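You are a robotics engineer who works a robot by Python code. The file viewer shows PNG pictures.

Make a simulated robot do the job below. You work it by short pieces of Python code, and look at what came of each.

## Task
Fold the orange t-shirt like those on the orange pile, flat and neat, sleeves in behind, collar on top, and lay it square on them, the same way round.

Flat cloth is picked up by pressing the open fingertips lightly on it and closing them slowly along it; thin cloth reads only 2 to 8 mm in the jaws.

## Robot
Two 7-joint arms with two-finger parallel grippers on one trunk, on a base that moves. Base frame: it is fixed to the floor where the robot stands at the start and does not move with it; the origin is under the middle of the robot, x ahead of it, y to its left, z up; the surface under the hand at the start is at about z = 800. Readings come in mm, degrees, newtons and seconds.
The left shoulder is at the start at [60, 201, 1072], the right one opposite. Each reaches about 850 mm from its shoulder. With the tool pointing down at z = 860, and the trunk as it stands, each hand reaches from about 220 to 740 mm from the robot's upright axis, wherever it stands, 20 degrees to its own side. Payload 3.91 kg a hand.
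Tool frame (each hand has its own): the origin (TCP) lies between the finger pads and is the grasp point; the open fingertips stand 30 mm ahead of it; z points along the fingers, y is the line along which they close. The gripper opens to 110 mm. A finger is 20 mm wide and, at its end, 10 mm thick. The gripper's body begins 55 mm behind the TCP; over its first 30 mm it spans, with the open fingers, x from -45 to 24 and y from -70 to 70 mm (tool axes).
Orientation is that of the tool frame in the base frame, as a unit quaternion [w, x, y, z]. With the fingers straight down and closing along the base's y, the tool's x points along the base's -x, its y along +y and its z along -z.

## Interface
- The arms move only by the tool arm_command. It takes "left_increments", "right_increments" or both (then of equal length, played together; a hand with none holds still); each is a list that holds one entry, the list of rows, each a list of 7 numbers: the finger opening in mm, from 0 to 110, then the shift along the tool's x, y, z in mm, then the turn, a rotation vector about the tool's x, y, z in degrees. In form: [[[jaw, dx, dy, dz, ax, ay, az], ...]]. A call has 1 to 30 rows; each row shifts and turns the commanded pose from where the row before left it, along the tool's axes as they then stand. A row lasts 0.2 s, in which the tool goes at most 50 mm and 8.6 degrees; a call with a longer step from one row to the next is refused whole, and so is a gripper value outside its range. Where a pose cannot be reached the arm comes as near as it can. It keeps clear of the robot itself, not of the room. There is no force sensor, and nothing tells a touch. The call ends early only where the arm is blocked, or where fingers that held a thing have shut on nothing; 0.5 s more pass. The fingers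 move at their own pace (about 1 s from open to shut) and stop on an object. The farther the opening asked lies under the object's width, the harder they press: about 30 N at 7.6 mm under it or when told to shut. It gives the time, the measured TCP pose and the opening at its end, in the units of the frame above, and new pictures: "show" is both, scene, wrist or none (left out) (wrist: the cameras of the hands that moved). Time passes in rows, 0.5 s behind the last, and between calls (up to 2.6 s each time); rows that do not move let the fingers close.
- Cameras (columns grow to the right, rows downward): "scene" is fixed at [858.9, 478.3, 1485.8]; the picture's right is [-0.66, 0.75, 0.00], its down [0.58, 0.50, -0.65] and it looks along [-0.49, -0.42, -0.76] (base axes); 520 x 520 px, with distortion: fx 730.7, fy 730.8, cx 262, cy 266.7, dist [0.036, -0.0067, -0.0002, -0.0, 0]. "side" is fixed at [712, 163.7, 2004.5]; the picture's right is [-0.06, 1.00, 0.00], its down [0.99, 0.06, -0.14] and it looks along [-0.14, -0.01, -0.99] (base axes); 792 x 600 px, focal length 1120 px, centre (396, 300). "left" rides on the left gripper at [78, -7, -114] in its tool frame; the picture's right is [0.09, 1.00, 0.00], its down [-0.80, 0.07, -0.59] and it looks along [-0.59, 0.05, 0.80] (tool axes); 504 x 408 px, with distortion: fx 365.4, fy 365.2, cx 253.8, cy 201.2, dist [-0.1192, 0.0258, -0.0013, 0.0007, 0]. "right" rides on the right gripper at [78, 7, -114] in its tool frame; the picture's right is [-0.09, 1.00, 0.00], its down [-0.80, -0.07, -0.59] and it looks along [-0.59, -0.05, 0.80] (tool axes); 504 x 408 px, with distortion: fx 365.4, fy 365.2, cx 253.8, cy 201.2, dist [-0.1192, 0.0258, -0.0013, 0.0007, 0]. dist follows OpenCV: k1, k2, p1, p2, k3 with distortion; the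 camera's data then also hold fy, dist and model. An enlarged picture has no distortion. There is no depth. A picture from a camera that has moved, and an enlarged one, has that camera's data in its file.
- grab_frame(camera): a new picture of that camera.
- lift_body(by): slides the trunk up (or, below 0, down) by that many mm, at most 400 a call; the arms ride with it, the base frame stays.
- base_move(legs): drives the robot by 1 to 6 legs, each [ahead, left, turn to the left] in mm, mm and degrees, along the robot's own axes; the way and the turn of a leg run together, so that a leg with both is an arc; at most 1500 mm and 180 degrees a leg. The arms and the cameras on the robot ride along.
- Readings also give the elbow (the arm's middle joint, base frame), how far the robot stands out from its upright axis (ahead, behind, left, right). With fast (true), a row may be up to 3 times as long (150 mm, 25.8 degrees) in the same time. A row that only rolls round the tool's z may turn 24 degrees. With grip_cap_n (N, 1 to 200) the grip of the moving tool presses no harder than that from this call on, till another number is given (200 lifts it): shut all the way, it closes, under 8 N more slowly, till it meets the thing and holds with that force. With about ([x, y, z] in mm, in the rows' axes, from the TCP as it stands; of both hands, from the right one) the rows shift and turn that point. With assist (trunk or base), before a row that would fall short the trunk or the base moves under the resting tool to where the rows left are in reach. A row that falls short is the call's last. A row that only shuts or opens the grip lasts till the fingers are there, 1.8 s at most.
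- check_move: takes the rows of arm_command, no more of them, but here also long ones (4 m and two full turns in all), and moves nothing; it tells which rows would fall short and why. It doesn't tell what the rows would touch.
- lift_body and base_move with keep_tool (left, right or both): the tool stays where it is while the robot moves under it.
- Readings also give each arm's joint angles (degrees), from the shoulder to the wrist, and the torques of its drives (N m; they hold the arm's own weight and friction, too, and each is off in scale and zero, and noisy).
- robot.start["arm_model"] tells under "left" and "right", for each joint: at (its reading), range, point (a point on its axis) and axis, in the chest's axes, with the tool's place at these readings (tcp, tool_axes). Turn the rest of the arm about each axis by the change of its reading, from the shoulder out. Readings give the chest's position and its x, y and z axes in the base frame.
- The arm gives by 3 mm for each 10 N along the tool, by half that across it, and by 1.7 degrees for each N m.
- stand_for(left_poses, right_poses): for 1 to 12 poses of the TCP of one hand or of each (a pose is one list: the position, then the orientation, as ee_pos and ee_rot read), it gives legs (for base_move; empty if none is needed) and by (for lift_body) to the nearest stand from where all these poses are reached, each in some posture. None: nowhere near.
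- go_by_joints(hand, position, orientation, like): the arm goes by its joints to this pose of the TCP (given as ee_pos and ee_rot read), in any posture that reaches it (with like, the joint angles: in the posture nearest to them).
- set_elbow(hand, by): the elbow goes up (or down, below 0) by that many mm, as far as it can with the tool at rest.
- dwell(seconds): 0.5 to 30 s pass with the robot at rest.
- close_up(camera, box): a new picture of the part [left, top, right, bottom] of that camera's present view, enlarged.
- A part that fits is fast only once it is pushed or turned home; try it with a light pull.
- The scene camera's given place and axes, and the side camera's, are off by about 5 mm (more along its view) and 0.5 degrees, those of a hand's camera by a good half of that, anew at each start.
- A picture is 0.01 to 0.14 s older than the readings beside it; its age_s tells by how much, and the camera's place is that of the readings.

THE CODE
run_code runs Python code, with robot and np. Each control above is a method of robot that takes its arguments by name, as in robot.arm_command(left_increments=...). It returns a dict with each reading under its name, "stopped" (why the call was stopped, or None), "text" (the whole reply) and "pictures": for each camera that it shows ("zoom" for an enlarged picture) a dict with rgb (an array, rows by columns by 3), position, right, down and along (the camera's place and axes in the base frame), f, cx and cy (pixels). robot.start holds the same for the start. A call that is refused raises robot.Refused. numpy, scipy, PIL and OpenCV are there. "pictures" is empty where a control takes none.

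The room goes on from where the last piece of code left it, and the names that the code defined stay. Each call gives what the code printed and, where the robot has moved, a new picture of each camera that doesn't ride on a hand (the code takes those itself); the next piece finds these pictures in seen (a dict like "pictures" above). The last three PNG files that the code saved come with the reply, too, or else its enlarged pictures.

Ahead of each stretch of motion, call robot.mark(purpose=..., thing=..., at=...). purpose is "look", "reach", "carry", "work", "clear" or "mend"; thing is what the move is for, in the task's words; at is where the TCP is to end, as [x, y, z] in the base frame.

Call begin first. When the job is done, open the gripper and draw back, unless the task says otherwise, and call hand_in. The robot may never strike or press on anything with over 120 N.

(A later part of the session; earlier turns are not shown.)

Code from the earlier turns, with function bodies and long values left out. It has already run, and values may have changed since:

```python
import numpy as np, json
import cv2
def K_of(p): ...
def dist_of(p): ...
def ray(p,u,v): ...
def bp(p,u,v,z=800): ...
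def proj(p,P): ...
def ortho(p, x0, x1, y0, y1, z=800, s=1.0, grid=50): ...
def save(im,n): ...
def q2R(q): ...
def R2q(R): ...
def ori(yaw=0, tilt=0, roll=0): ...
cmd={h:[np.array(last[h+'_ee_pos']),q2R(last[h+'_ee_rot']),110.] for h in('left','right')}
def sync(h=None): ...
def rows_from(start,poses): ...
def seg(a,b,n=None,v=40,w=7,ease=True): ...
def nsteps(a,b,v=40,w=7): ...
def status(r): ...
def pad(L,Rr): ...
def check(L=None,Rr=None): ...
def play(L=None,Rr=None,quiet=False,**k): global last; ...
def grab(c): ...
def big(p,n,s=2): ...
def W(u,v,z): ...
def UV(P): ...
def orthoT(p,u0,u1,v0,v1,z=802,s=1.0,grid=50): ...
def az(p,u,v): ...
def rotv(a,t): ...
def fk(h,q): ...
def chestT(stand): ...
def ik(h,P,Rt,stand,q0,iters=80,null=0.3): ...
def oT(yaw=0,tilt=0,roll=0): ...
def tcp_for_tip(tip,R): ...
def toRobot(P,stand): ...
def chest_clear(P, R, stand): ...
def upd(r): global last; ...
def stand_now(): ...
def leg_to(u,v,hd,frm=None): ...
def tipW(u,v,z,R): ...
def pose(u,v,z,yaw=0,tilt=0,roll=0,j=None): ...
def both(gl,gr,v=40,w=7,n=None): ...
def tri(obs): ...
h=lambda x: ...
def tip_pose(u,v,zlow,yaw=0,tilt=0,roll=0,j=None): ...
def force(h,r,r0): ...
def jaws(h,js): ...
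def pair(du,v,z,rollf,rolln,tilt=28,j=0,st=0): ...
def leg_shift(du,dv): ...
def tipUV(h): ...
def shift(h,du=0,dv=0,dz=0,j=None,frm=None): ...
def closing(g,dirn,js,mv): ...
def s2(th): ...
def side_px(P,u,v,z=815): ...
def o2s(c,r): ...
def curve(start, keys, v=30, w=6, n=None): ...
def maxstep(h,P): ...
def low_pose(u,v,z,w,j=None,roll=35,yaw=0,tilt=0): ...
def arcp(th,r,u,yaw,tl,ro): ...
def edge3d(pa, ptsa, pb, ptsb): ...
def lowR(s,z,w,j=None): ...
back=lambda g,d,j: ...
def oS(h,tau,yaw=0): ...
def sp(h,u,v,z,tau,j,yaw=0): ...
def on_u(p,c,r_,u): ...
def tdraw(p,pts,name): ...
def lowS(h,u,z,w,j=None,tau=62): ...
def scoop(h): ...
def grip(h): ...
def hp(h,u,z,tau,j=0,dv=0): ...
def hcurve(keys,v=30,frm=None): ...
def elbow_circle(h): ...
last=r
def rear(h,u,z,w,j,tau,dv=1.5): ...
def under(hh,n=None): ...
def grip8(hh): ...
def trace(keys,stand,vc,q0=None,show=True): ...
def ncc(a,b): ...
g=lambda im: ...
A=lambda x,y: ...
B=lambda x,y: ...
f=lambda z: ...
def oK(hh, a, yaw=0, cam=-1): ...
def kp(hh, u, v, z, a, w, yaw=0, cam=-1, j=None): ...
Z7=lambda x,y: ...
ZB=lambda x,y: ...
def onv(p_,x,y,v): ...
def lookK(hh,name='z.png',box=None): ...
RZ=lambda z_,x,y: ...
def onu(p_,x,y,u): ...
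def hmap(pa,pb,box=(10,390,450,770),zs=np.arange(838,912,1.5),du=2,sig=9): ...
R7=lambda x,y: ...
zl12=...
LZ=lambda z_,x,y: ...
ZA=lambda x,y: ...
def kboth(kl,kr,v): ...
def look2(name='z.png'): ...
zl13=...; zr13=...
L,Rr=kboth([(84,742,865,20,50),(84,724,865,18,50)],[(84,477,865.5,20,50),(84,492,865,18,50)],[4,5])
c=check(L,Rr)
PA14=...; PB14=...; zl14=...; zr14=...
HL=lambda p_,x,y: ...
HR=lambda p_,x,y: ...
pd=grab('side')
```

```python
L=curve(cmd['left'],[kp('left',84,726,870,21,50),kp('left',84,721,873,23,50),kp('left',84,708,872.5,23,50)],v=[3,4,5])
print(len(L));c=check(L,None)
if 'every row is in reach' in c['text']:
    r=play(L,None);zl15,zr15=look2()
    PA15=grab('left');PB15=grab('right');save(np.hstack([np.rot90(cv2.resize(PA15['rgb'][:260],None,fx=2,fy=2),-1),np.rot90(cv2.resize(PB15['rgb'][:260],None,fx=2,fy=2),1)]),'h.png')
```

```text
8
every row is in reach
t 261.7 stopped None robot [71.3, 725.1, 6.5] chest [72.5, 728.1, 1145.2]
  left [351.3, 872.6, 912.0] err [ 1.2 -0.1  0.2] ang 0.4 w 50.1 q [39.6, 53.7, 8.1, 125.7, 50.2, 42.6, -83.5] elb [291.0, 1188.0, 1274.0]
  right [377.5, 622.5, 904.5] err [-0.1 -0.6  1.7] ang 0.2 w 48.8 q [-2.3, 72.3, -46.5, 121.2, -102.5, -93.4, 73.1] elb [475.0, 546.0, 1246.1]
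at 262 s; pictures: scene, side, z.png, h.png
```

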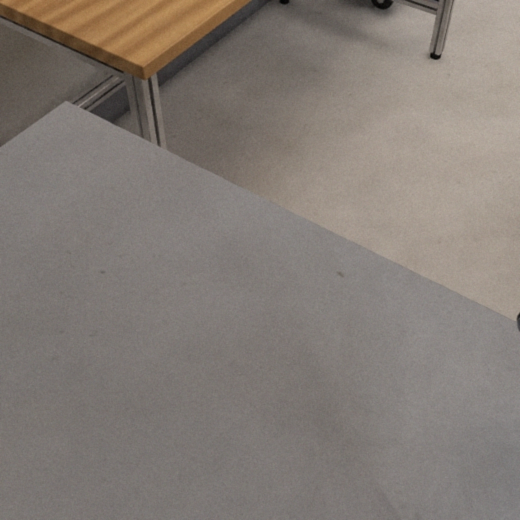

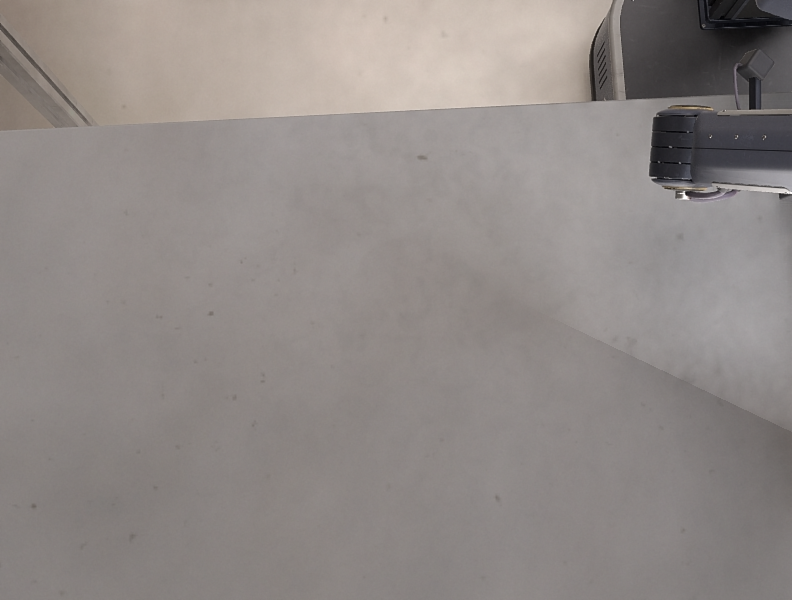

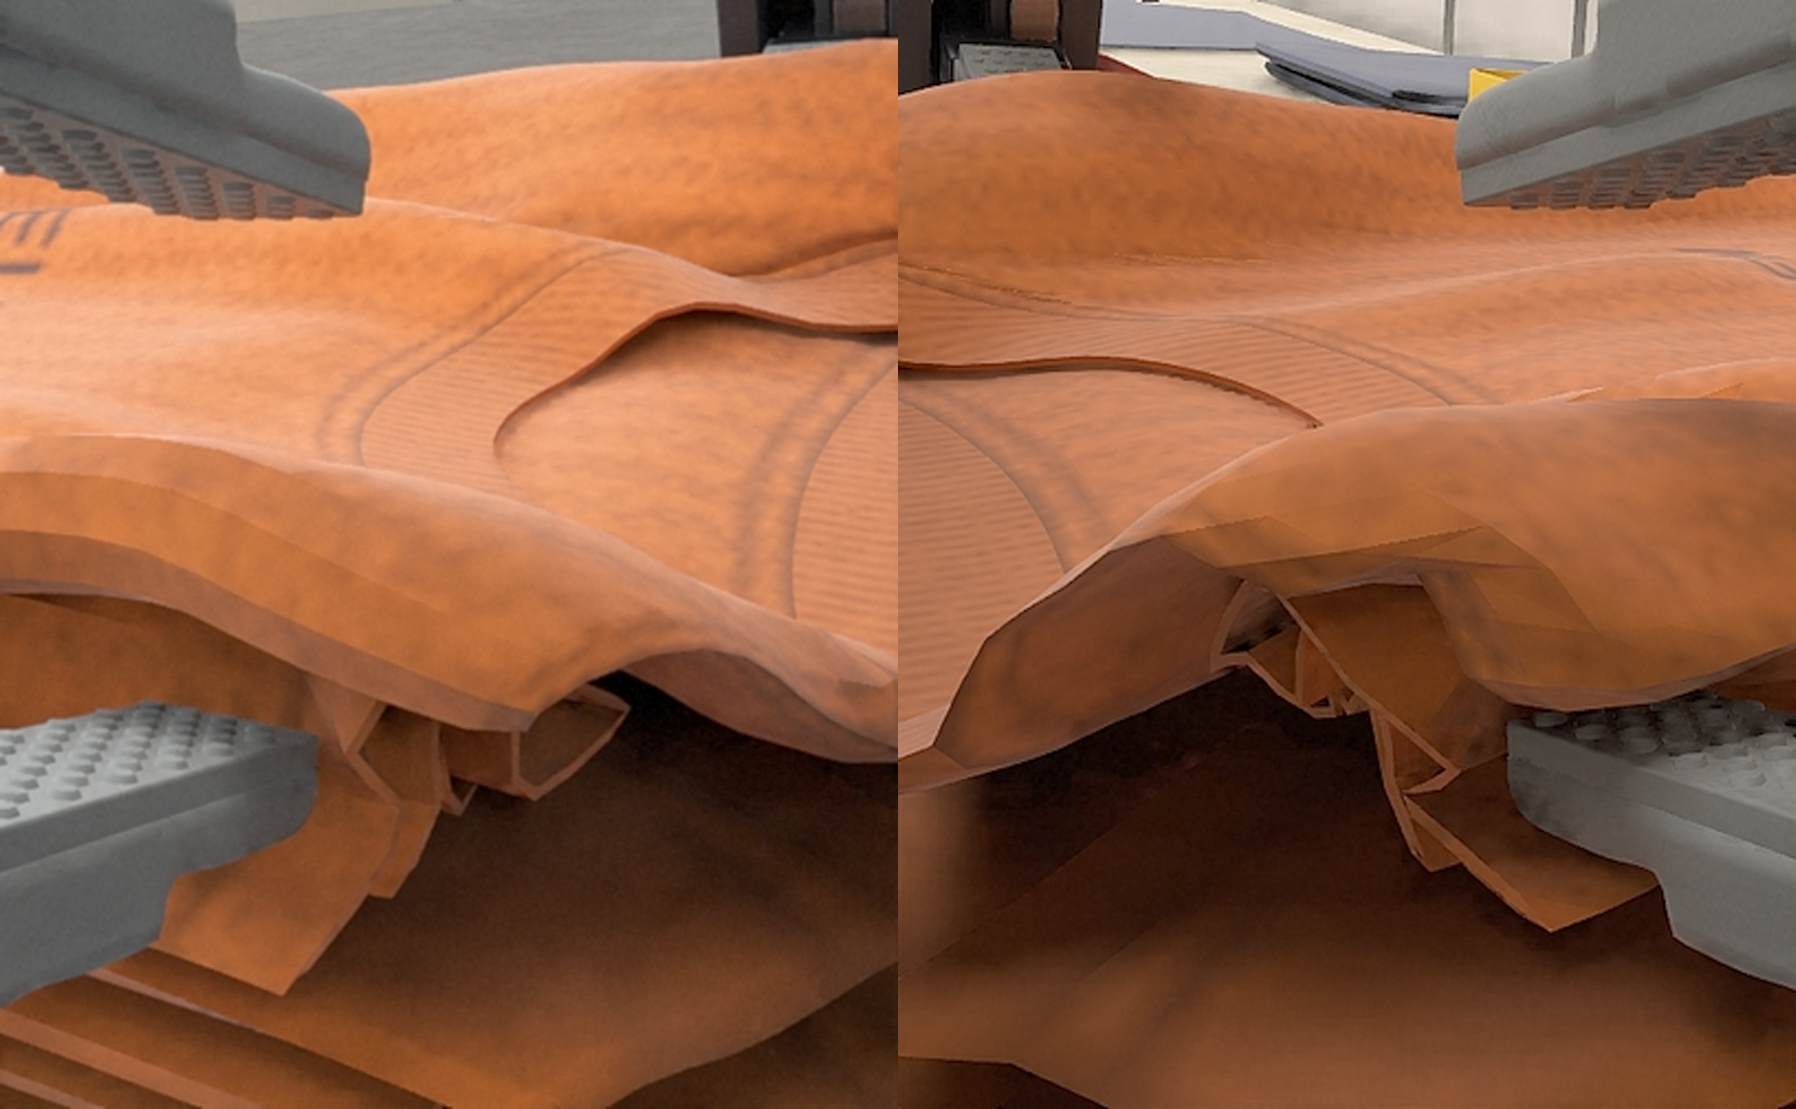

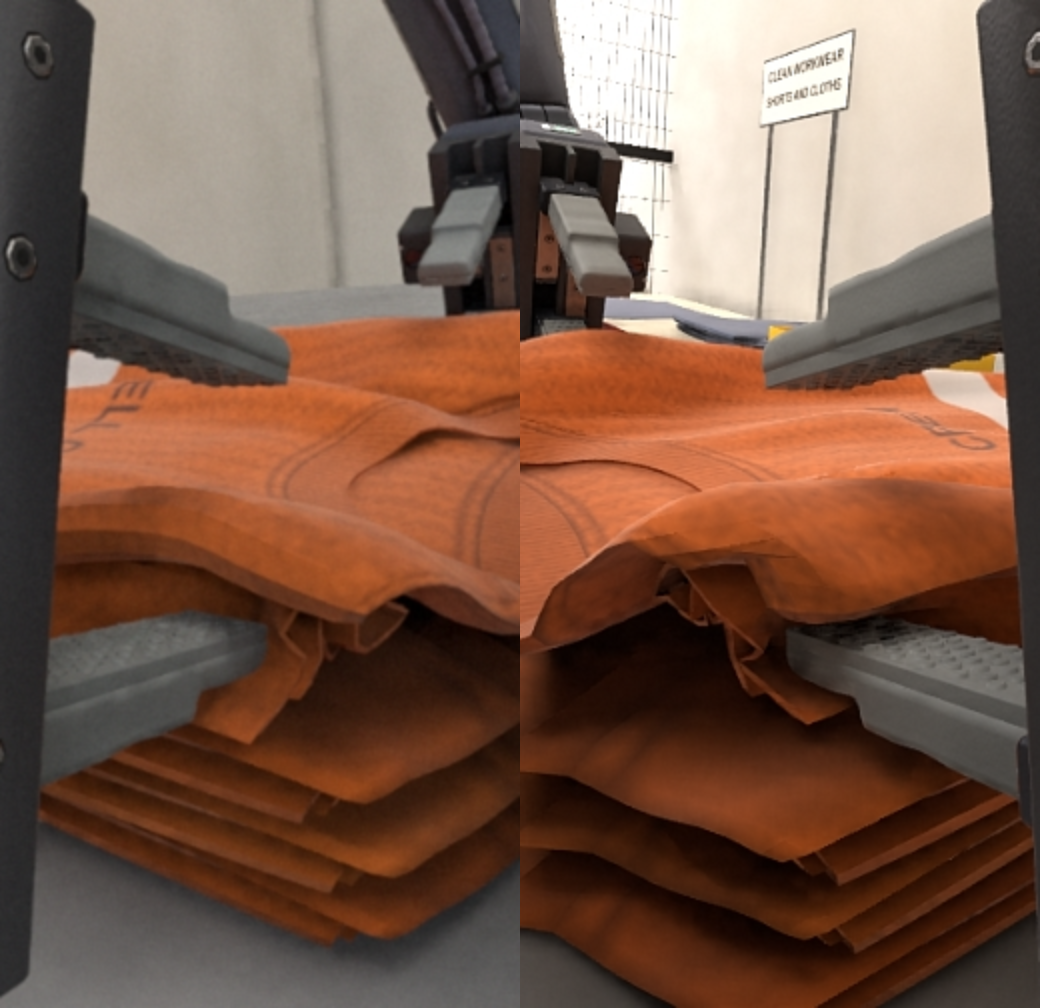

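```python
L=curve(cmd['left'],[kp('left',84,698,870.5,22,50),kp('left',84,687,869,20,50)],v=[5,5])
print(len(L));c=check(L,None)
if 'every row is in reach' in c['text']:
    r=play(L,None);zl16,zr16=look2()
    PA16=grab('left');PB16=grab('right');save(np.hstack([np.rot90(cv2.resize(PA16['rgb'][:260],None,fx=2,fy=2),-1),np.rot90(cv2.resize(PB16['rgb'][:260],None,fx=2,fy=2),1)]),'h.png')
```

```text
5
every row is in reach
t 263.2 stopped None robot [71.3, 725.1, 6.5] chest [72.5, 728.2, 1145.2]
  left [353.7, 854.0, 908.7] err [1.6 0.1 1.2] ang 0.3 w 49.7 q [40.1, 57.5, 10.4, 125.3, 52.4, 41.4, -85.5] elb [299.0, 1191.0, 1253.0]
  right [377.5, 622.5, 904.5] err [-0.1 -0.6  1.7] ang 0.2 w 48.8 q [-2.2, 72.3, -46.6, 121.2, -102.5, -93.4, 73.1] elb [475.0, 546.0, 1246.1]
at 263 s; pictures: scene, side, z.png, h.png
```

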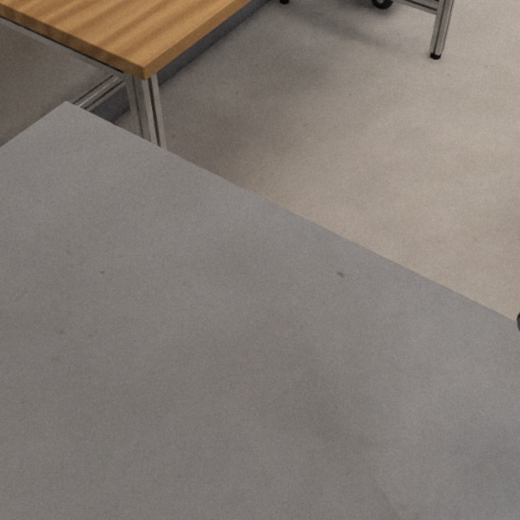

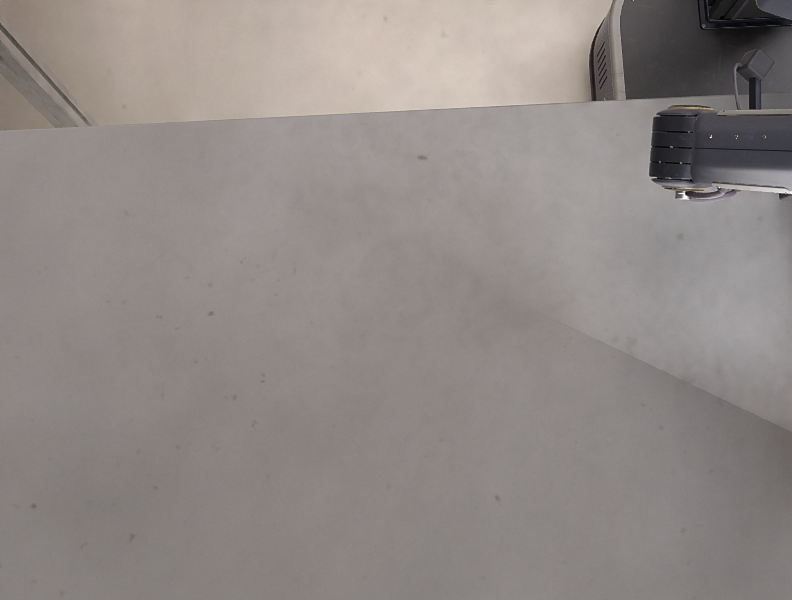

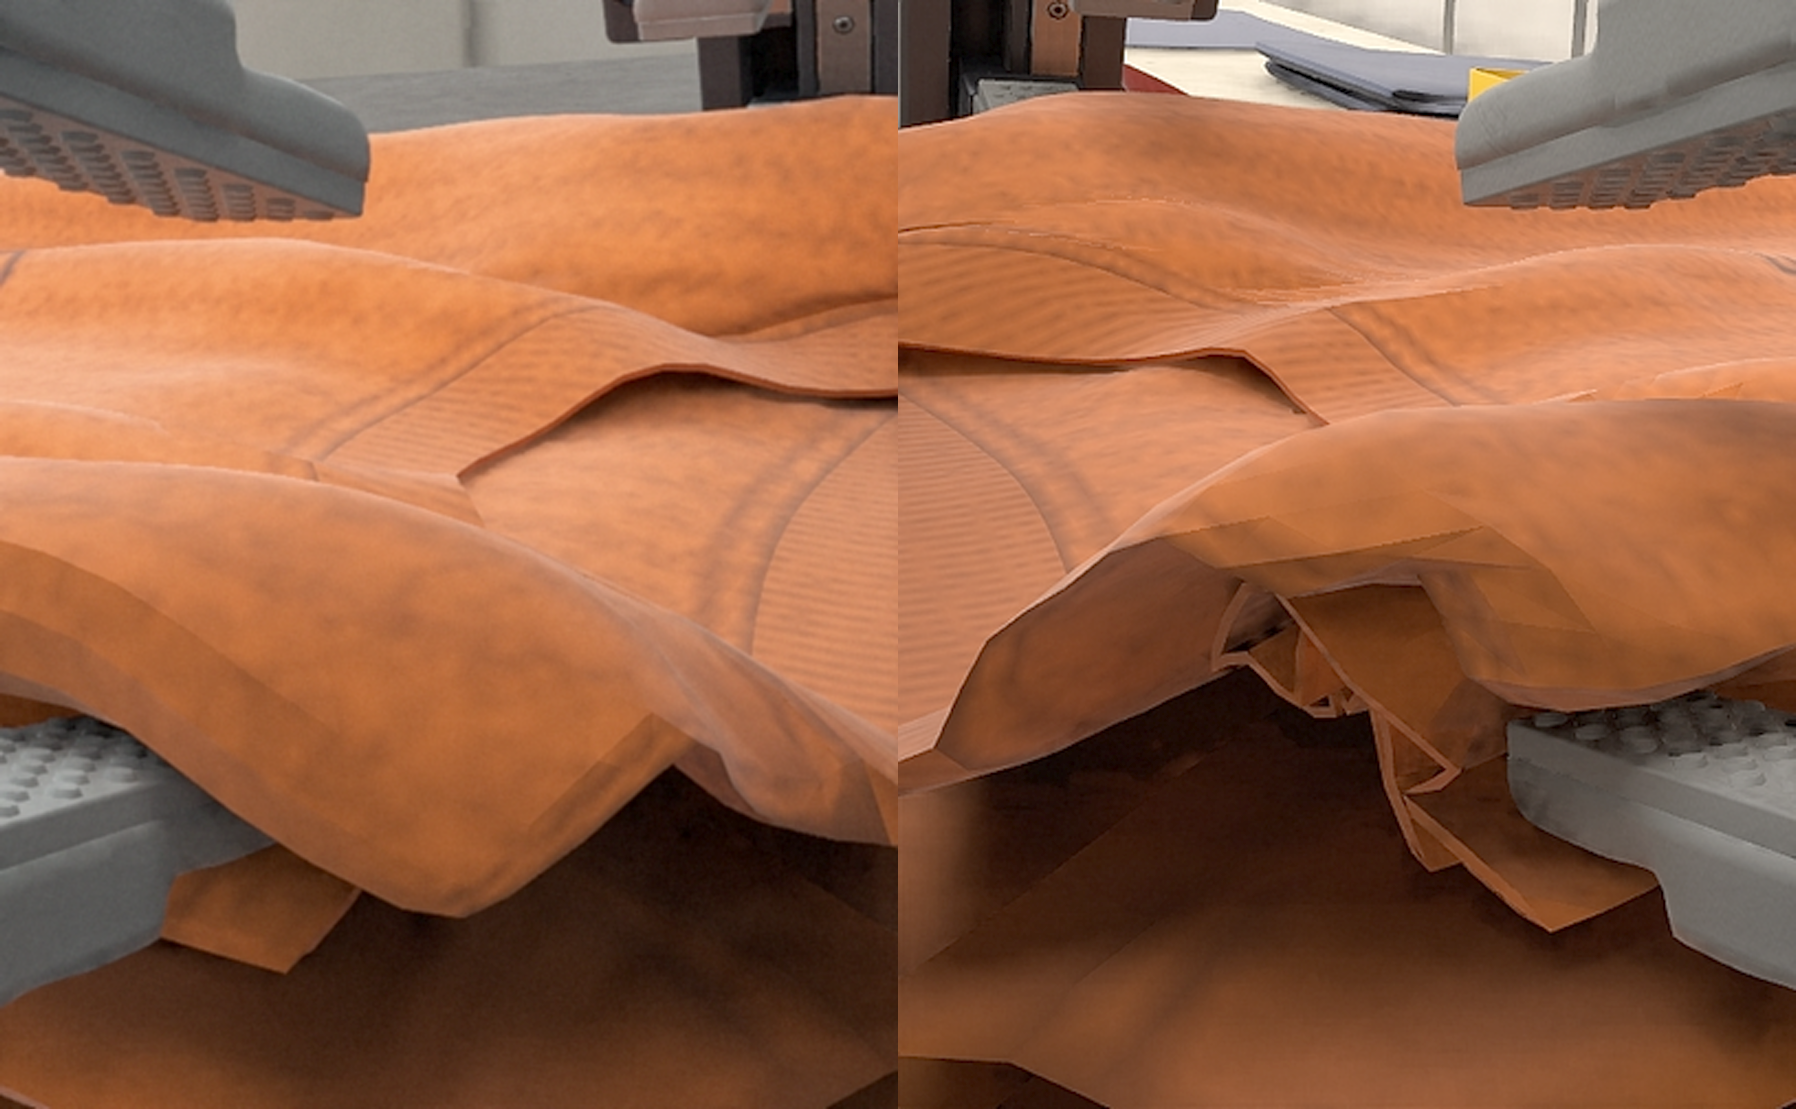

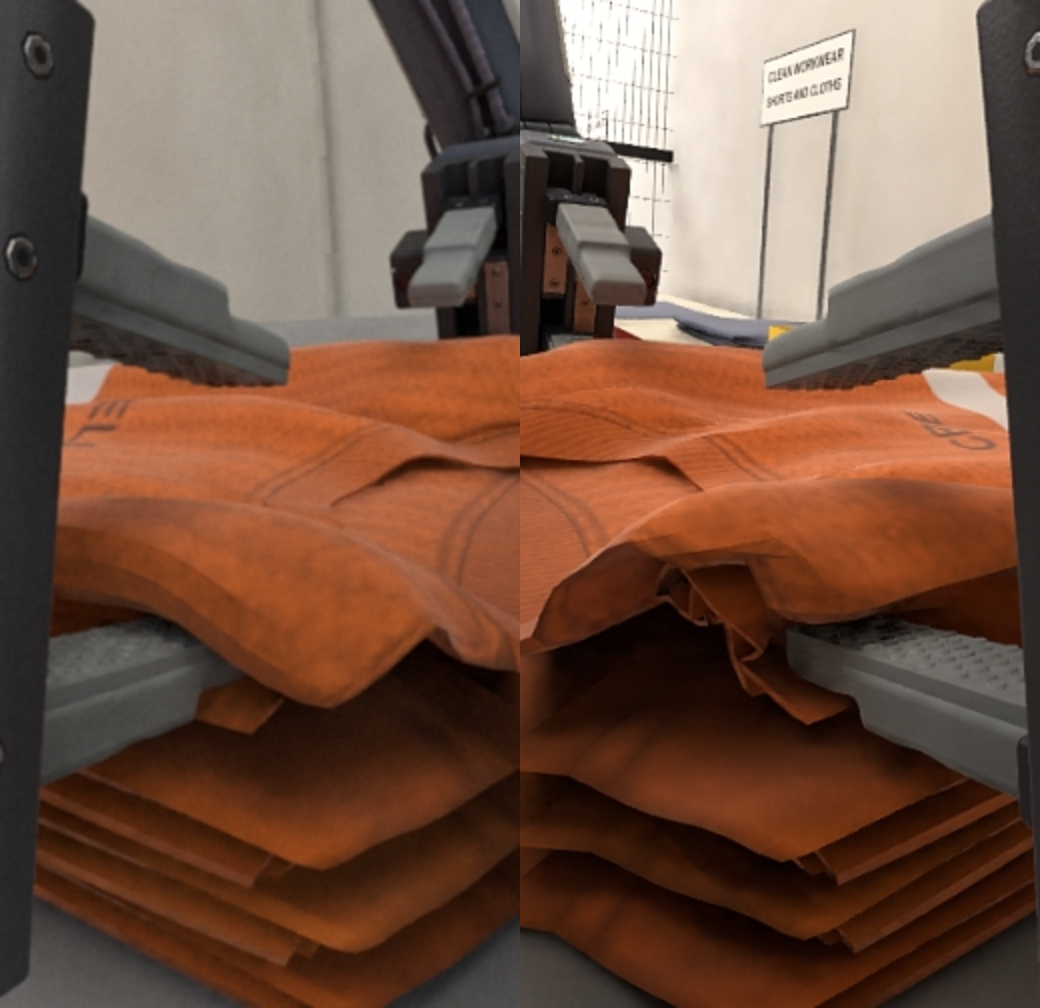

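```python
seq=[(1.5,2,50,42),(2.5,5,42,32),(3,8,32,22),(3,11,22,12),(3,13,12,0),(3,14,6,0),(3,14,5.5,0),(3,14,5.5,0)]
L=[kp('left',84,687+d,869+dz,20,w,j=j) for d,dz,w,j in seq];Rr=[kp('right',84,492-d+1,867+dz,18,w,j=j) for d,dz,w,j in seq]
print(maxstep('left',L),maxstep('right',Rr));c=check(L,Rr)
if 'every row is in reach' in c['text']:
    r=play(L,Rr,grip_cap_n=10);zl17,zr17=look2()
    PA17=grab('left');PB17=grab('right');save(np.hstack([np.rot90(cv2.resize(PA17['rgb'][:260],None,fx=2,fy=2),-1),np.rot90(cv2.resize(PB17['rgb'][:260],None,fx=2,fy=2),1)]),'h.png')
```

```text
(np.float64(3.2), np.float64(0.0)) (np.float64(4.0), np.float64(0.0))
every row is in reach
t 265.5 stopped None robot [71.3, 725.1, 6.5] chest [72.6, 728.2, 1144.1]
  left [352.5, 863.7, 901.6] err [ 1.5 -0.7  1.1] ang 0.3 w 25.7 q [40.8, 57.7, 9.1, 124.1, 50.6, 42.9, -85.2] elb [297.0, 1194.0, 1250.0]
  right [378.6, 614.0, 898.3] err [ 0.  -0.3  0.7] ang 0.3 w 21.8 q [-1.3, 73.2, -47.5, 120.0, -103.0, -94.1, 72.5] elb [477.0, 543.0, 1238.0]
at 267 s; pictures: scene, side, z.png, h.png
```

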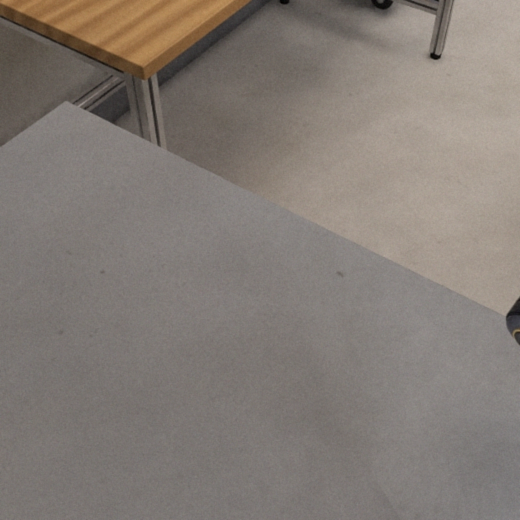

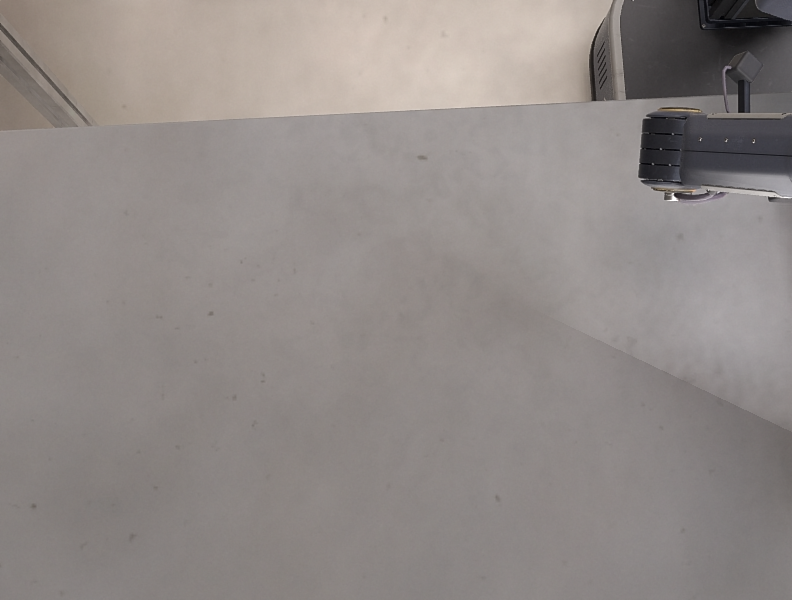

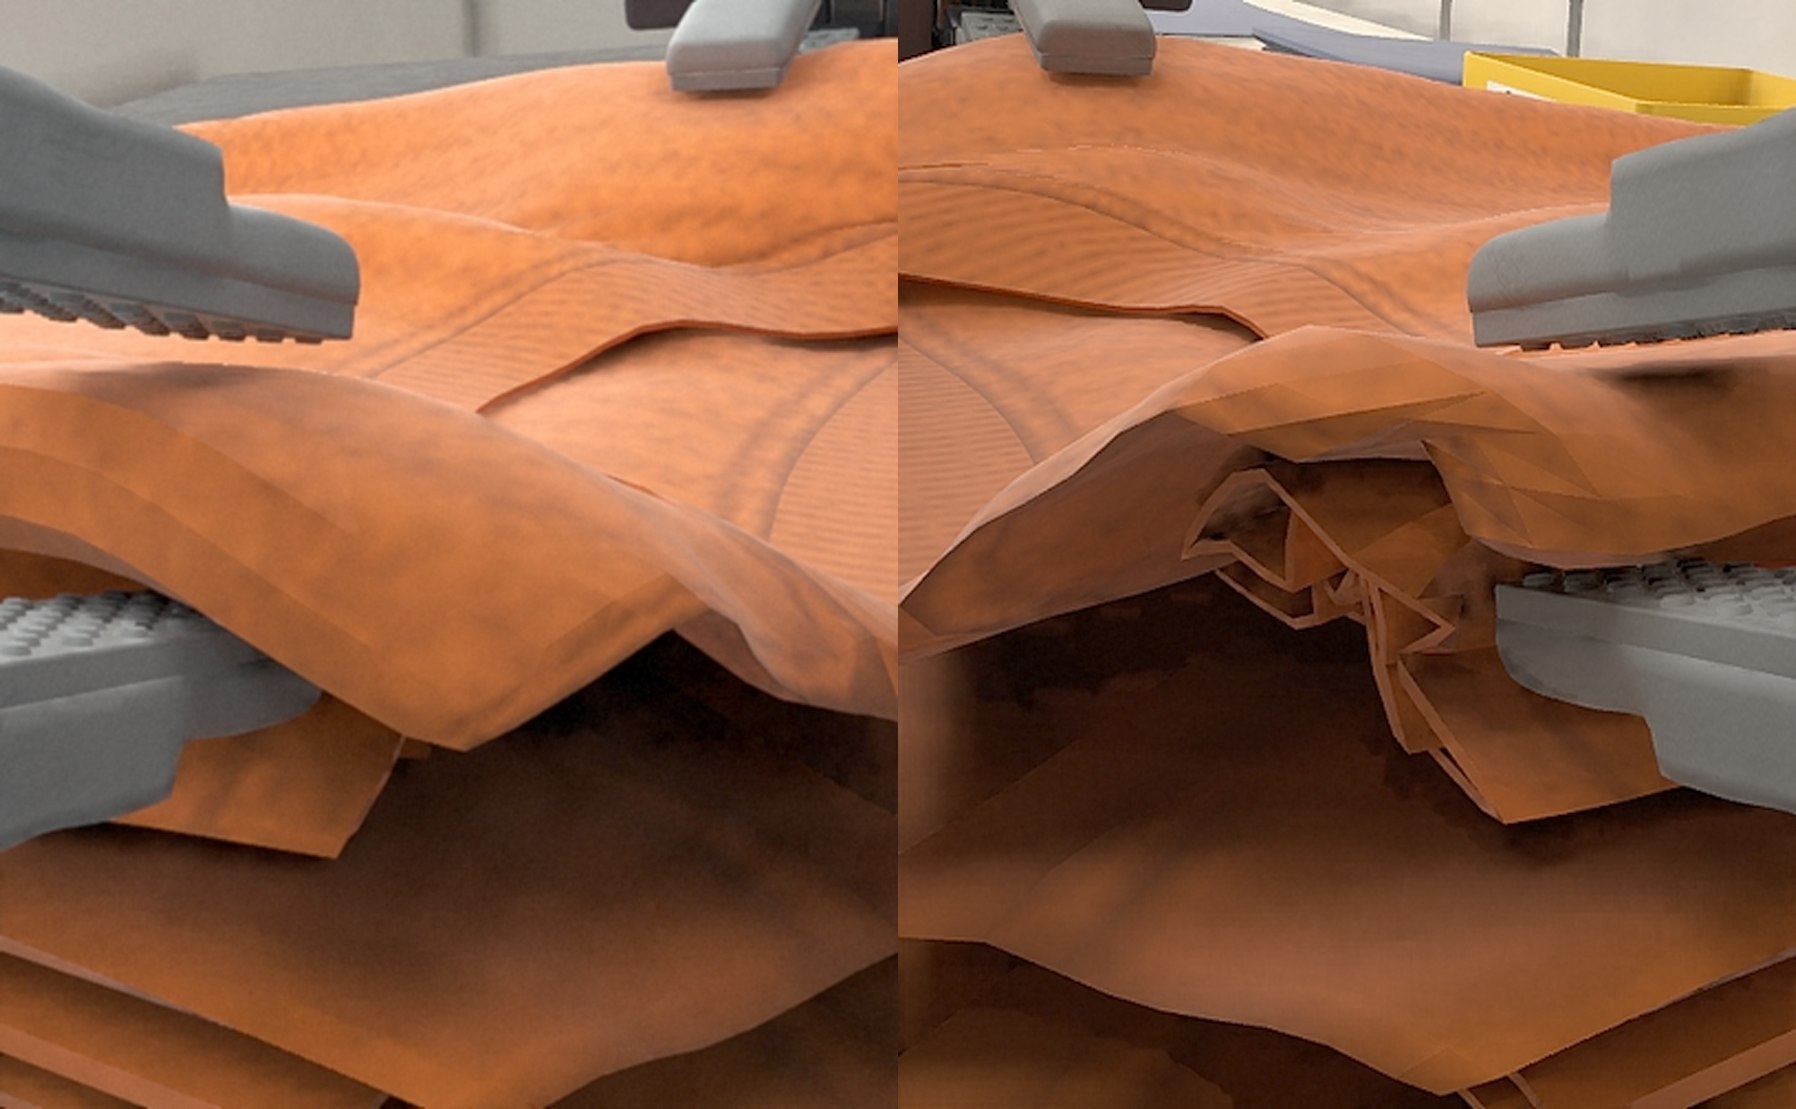

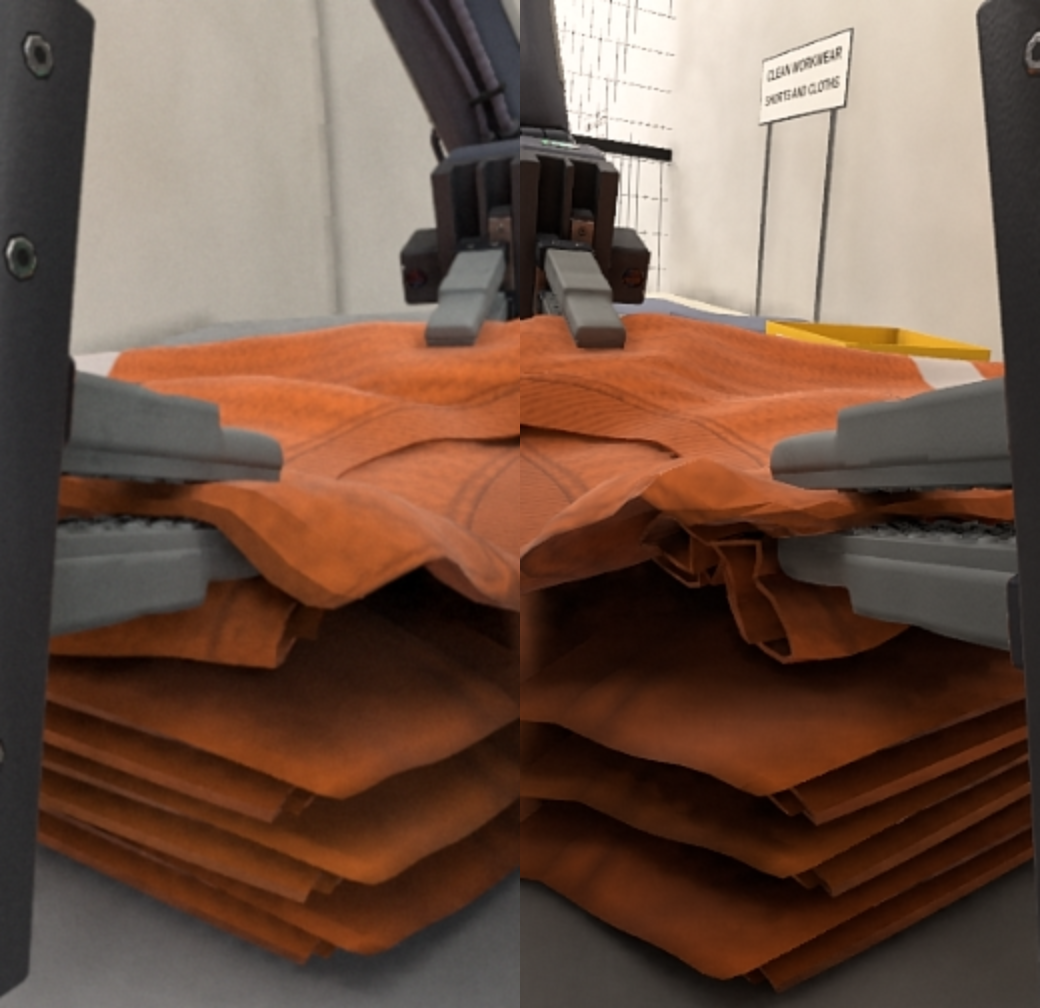

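```python
r=robot.grab_frame(camera='left');print({k_:v_ for k_,v_ in r.items() if 'width' in k_ or k_=='time'})
zl18,zr18=look2()
```

```text
{}
at 267 s; pictures: z.png
```

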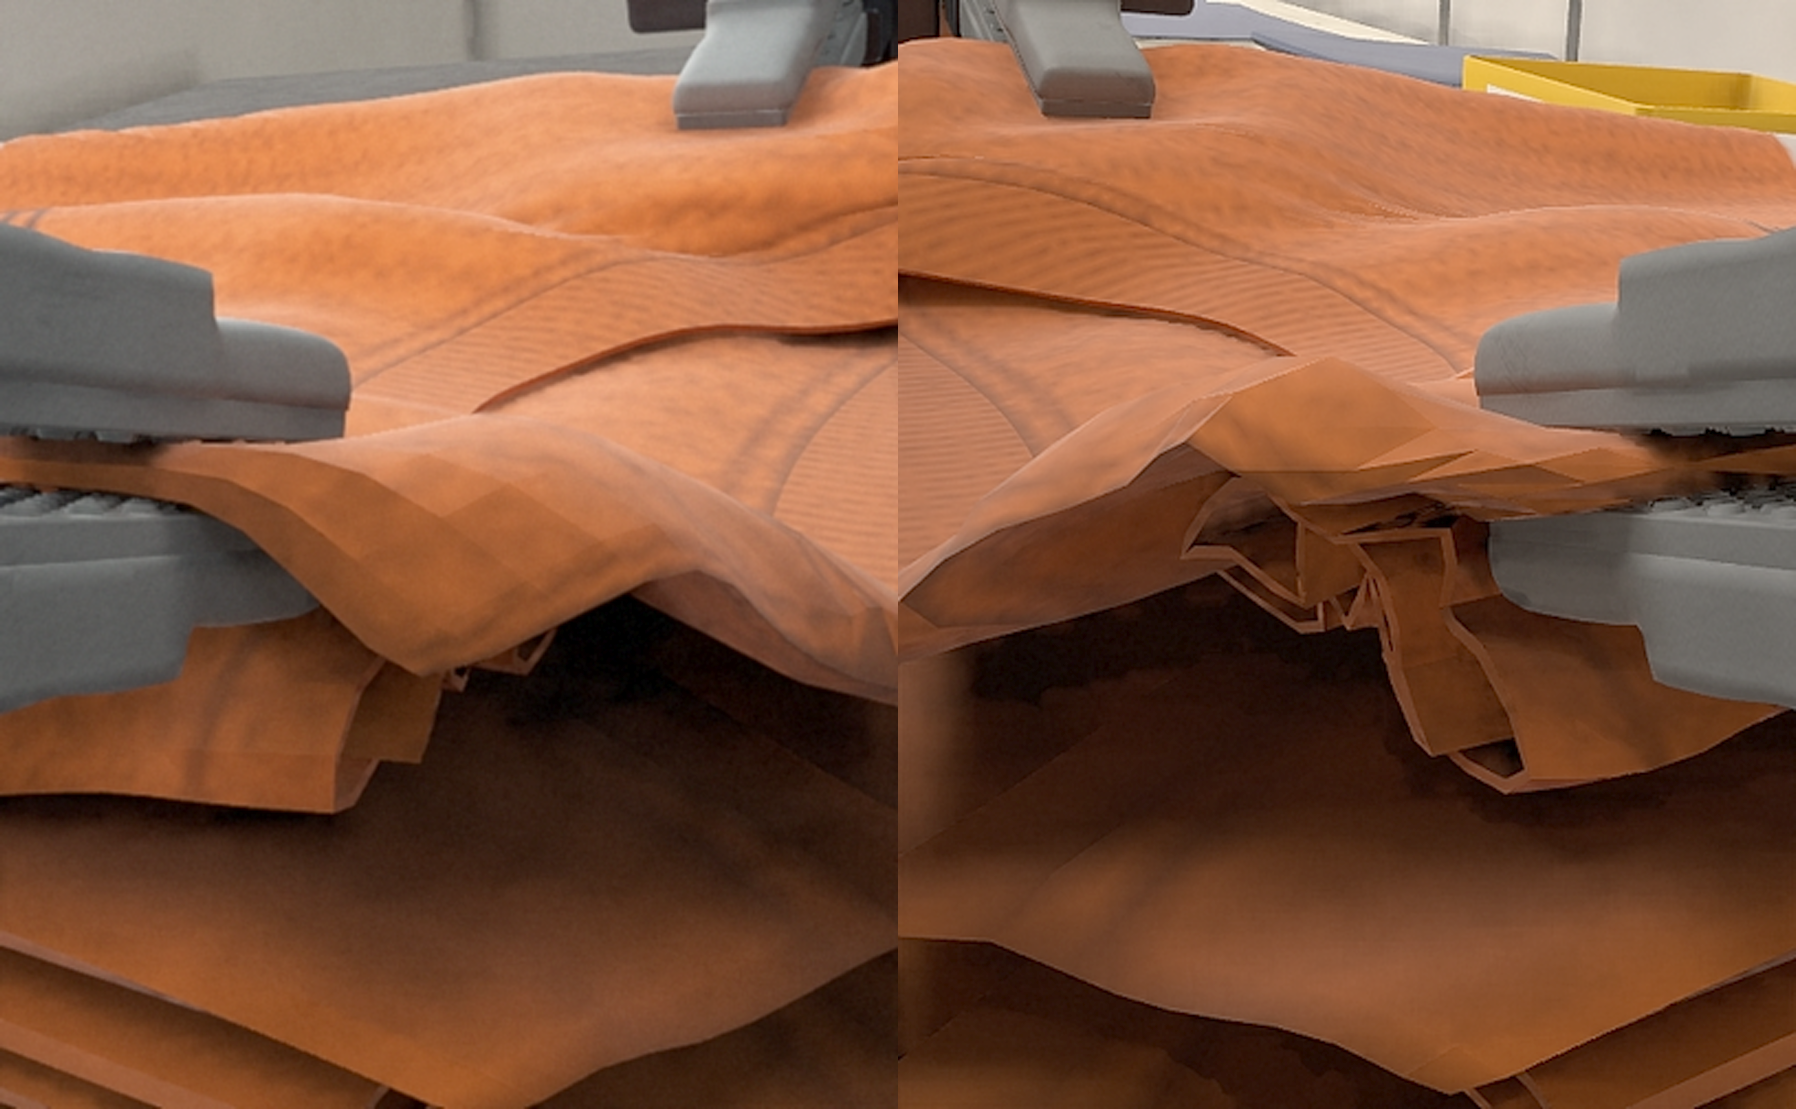

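```python
L,Rr=kboth([(84,691,903,20,5.5,0,-1,0),(84,700,914,17,5.5,0,-1,0)],[(84,488,902,18,5.5,0,-1,0),(84,474,913,16,5.5,0,-1,0)],[7,6])
print(len(L));c=check(L,Rr)
if 'every row is in reach' in c['text']:
    r=play(L,Rr)
    PA19=grab('left');PB19=grab('right')
    def sideview(a,b,name='h.png'):
        im=np.hstack([np.rot90(cv2.resize(a['rgb'][:250,130:470],None,fx=3.2,fy=3.2,interpolation=cv2.INTER_CUBIC),-1),np.rot90(cv2.resize(b['rgb'][:250,34:374],None,fx=3.2,fy=3.2,interpolation=cv2.INTER_CUBIC),1)])
        save((255*(im/255.)**.75).astype(np.uint8),name)
    sideview(PA19,PB19)
```

```text
7
every row is in reach
t 268.7 stopped None robot [71.3, 725.1, 6.5] chest [72.7, 728.1, 1143.6]
  left [351.4, 874.8, 930.6] err [ 1.6 -0.5  0.4] ang 0.2 w 5.6 q [41.1, 52.8, 8.3, 125.2, 48.8, 49.1, -82.4] elb [284.0, 1192.0, 1275.0]
  right [380.4, 597.4, 928.7] err [-0.  -0.4 -0. ] ang 0.3 w 6.2 q [-0.4, 68.4, -50.1, 120.7, -108.5, -97.2, 74.1] elb [469.0, 528.0, 1262.0]
at 269 s; pictures: scene, side, h.png
```

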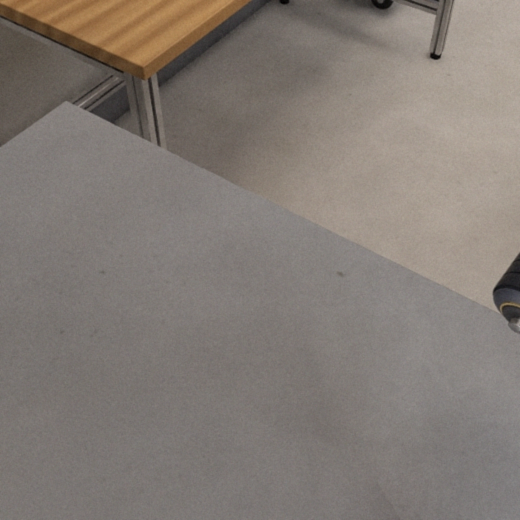

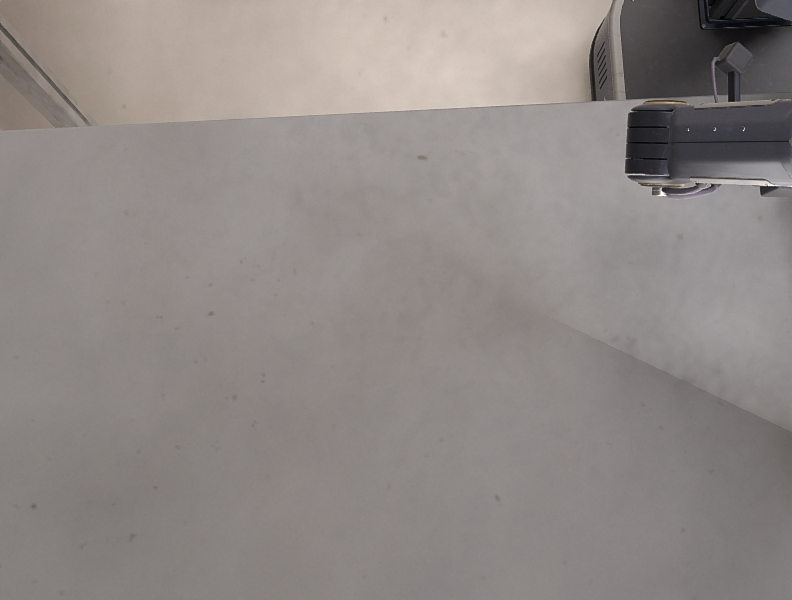

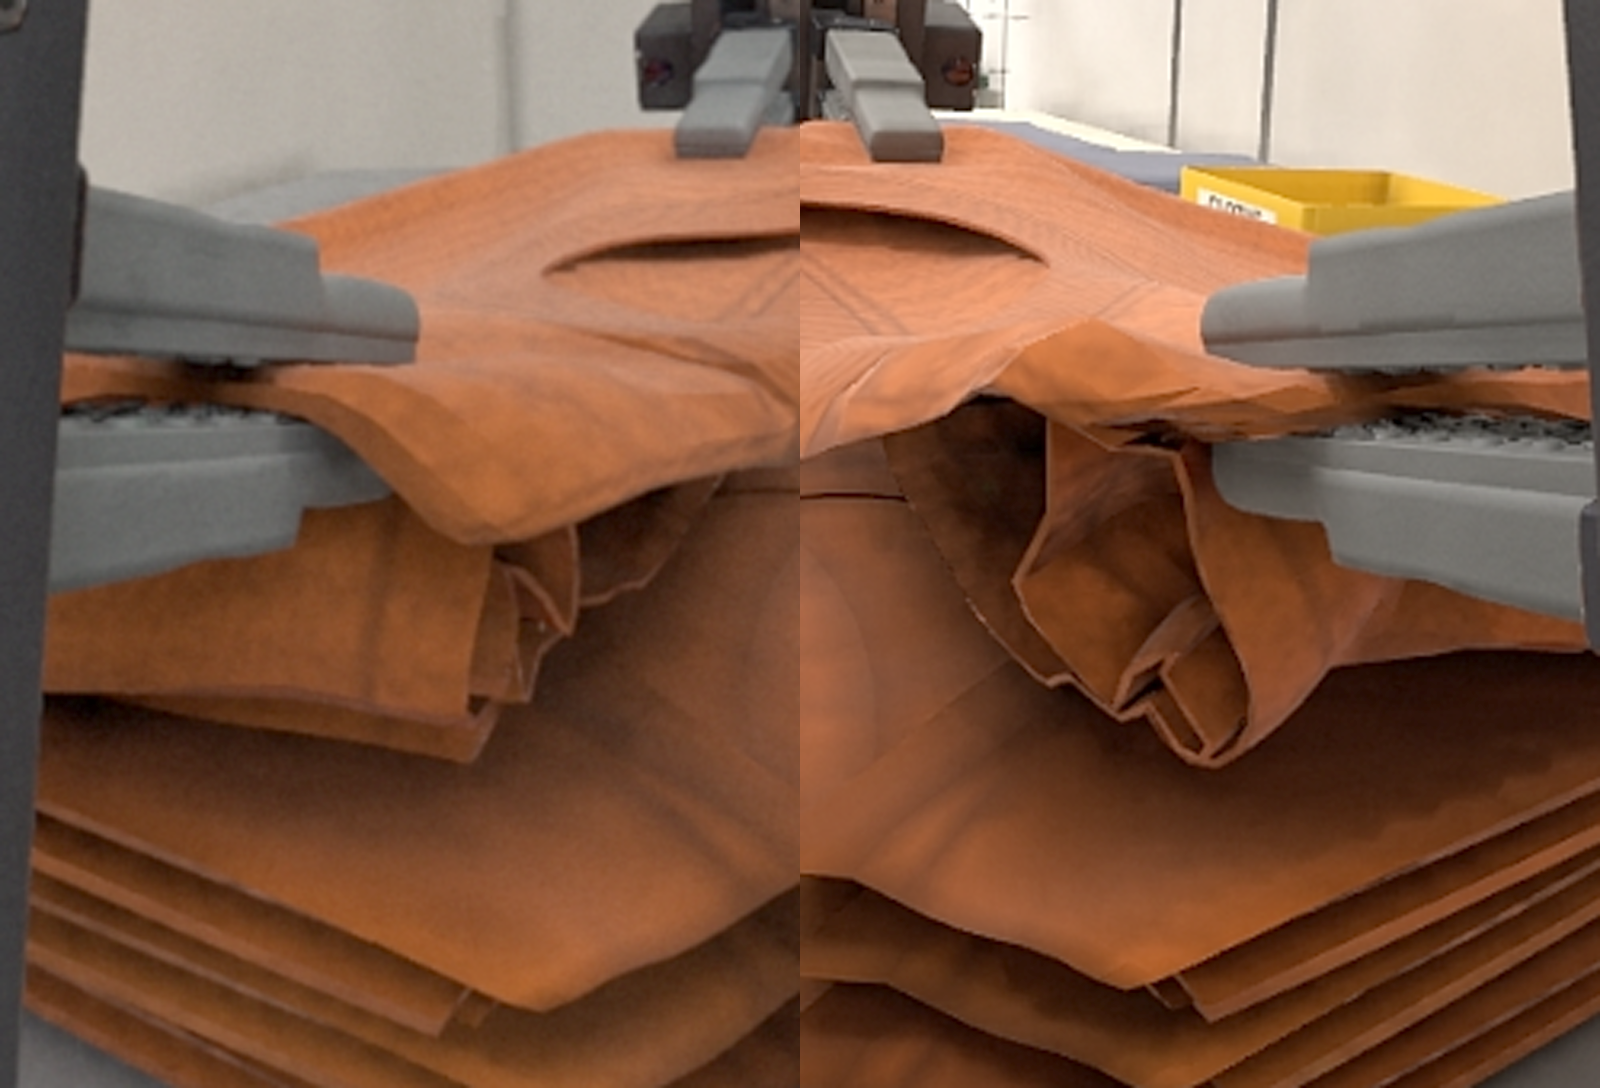

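```python
L,Rr=kboth([(88,705,930,14,5.5,0,-1,0),(92,712,940,12,5.5,0,-1,0)],[(88,466,929,14,5.5,0,-1,0),(92,458,940,12,5.5,0,-1,0)],[7,5])
print(len(L));c=check(L,Rr)
if 'every row is in reach' in c['text']:
    r=play(L,Rr)
    PA20=grab('left');PB20=grab('right');sideview(PA20,PB20)
```

```text
7
every row is in reach
t 271.1 stopped None robot [71.3, 725.1, 6.5] chest [72.7, 728.1, 1145.3]
  left [357.3, 887.4, 954.5] err [ 1.  -2.   0.7] ang 0.3 w 5.6 q [42.8, 51.1, 8.6, 123.3, 46.8, 57.0, -79.8] elb [274.0, 1195.0, 1283.0]
  right [389.5, 583.7, 953.9] err [-0.7  1.9  0.1] ang 0.1 w 6.2 q [3.7, 62.7, -47.3, 118.5, -114.4, -98.1, 78.6] elb [458.0, 496.0, 1284.0]
at 271 s; pictures: scene, side, h.png
```

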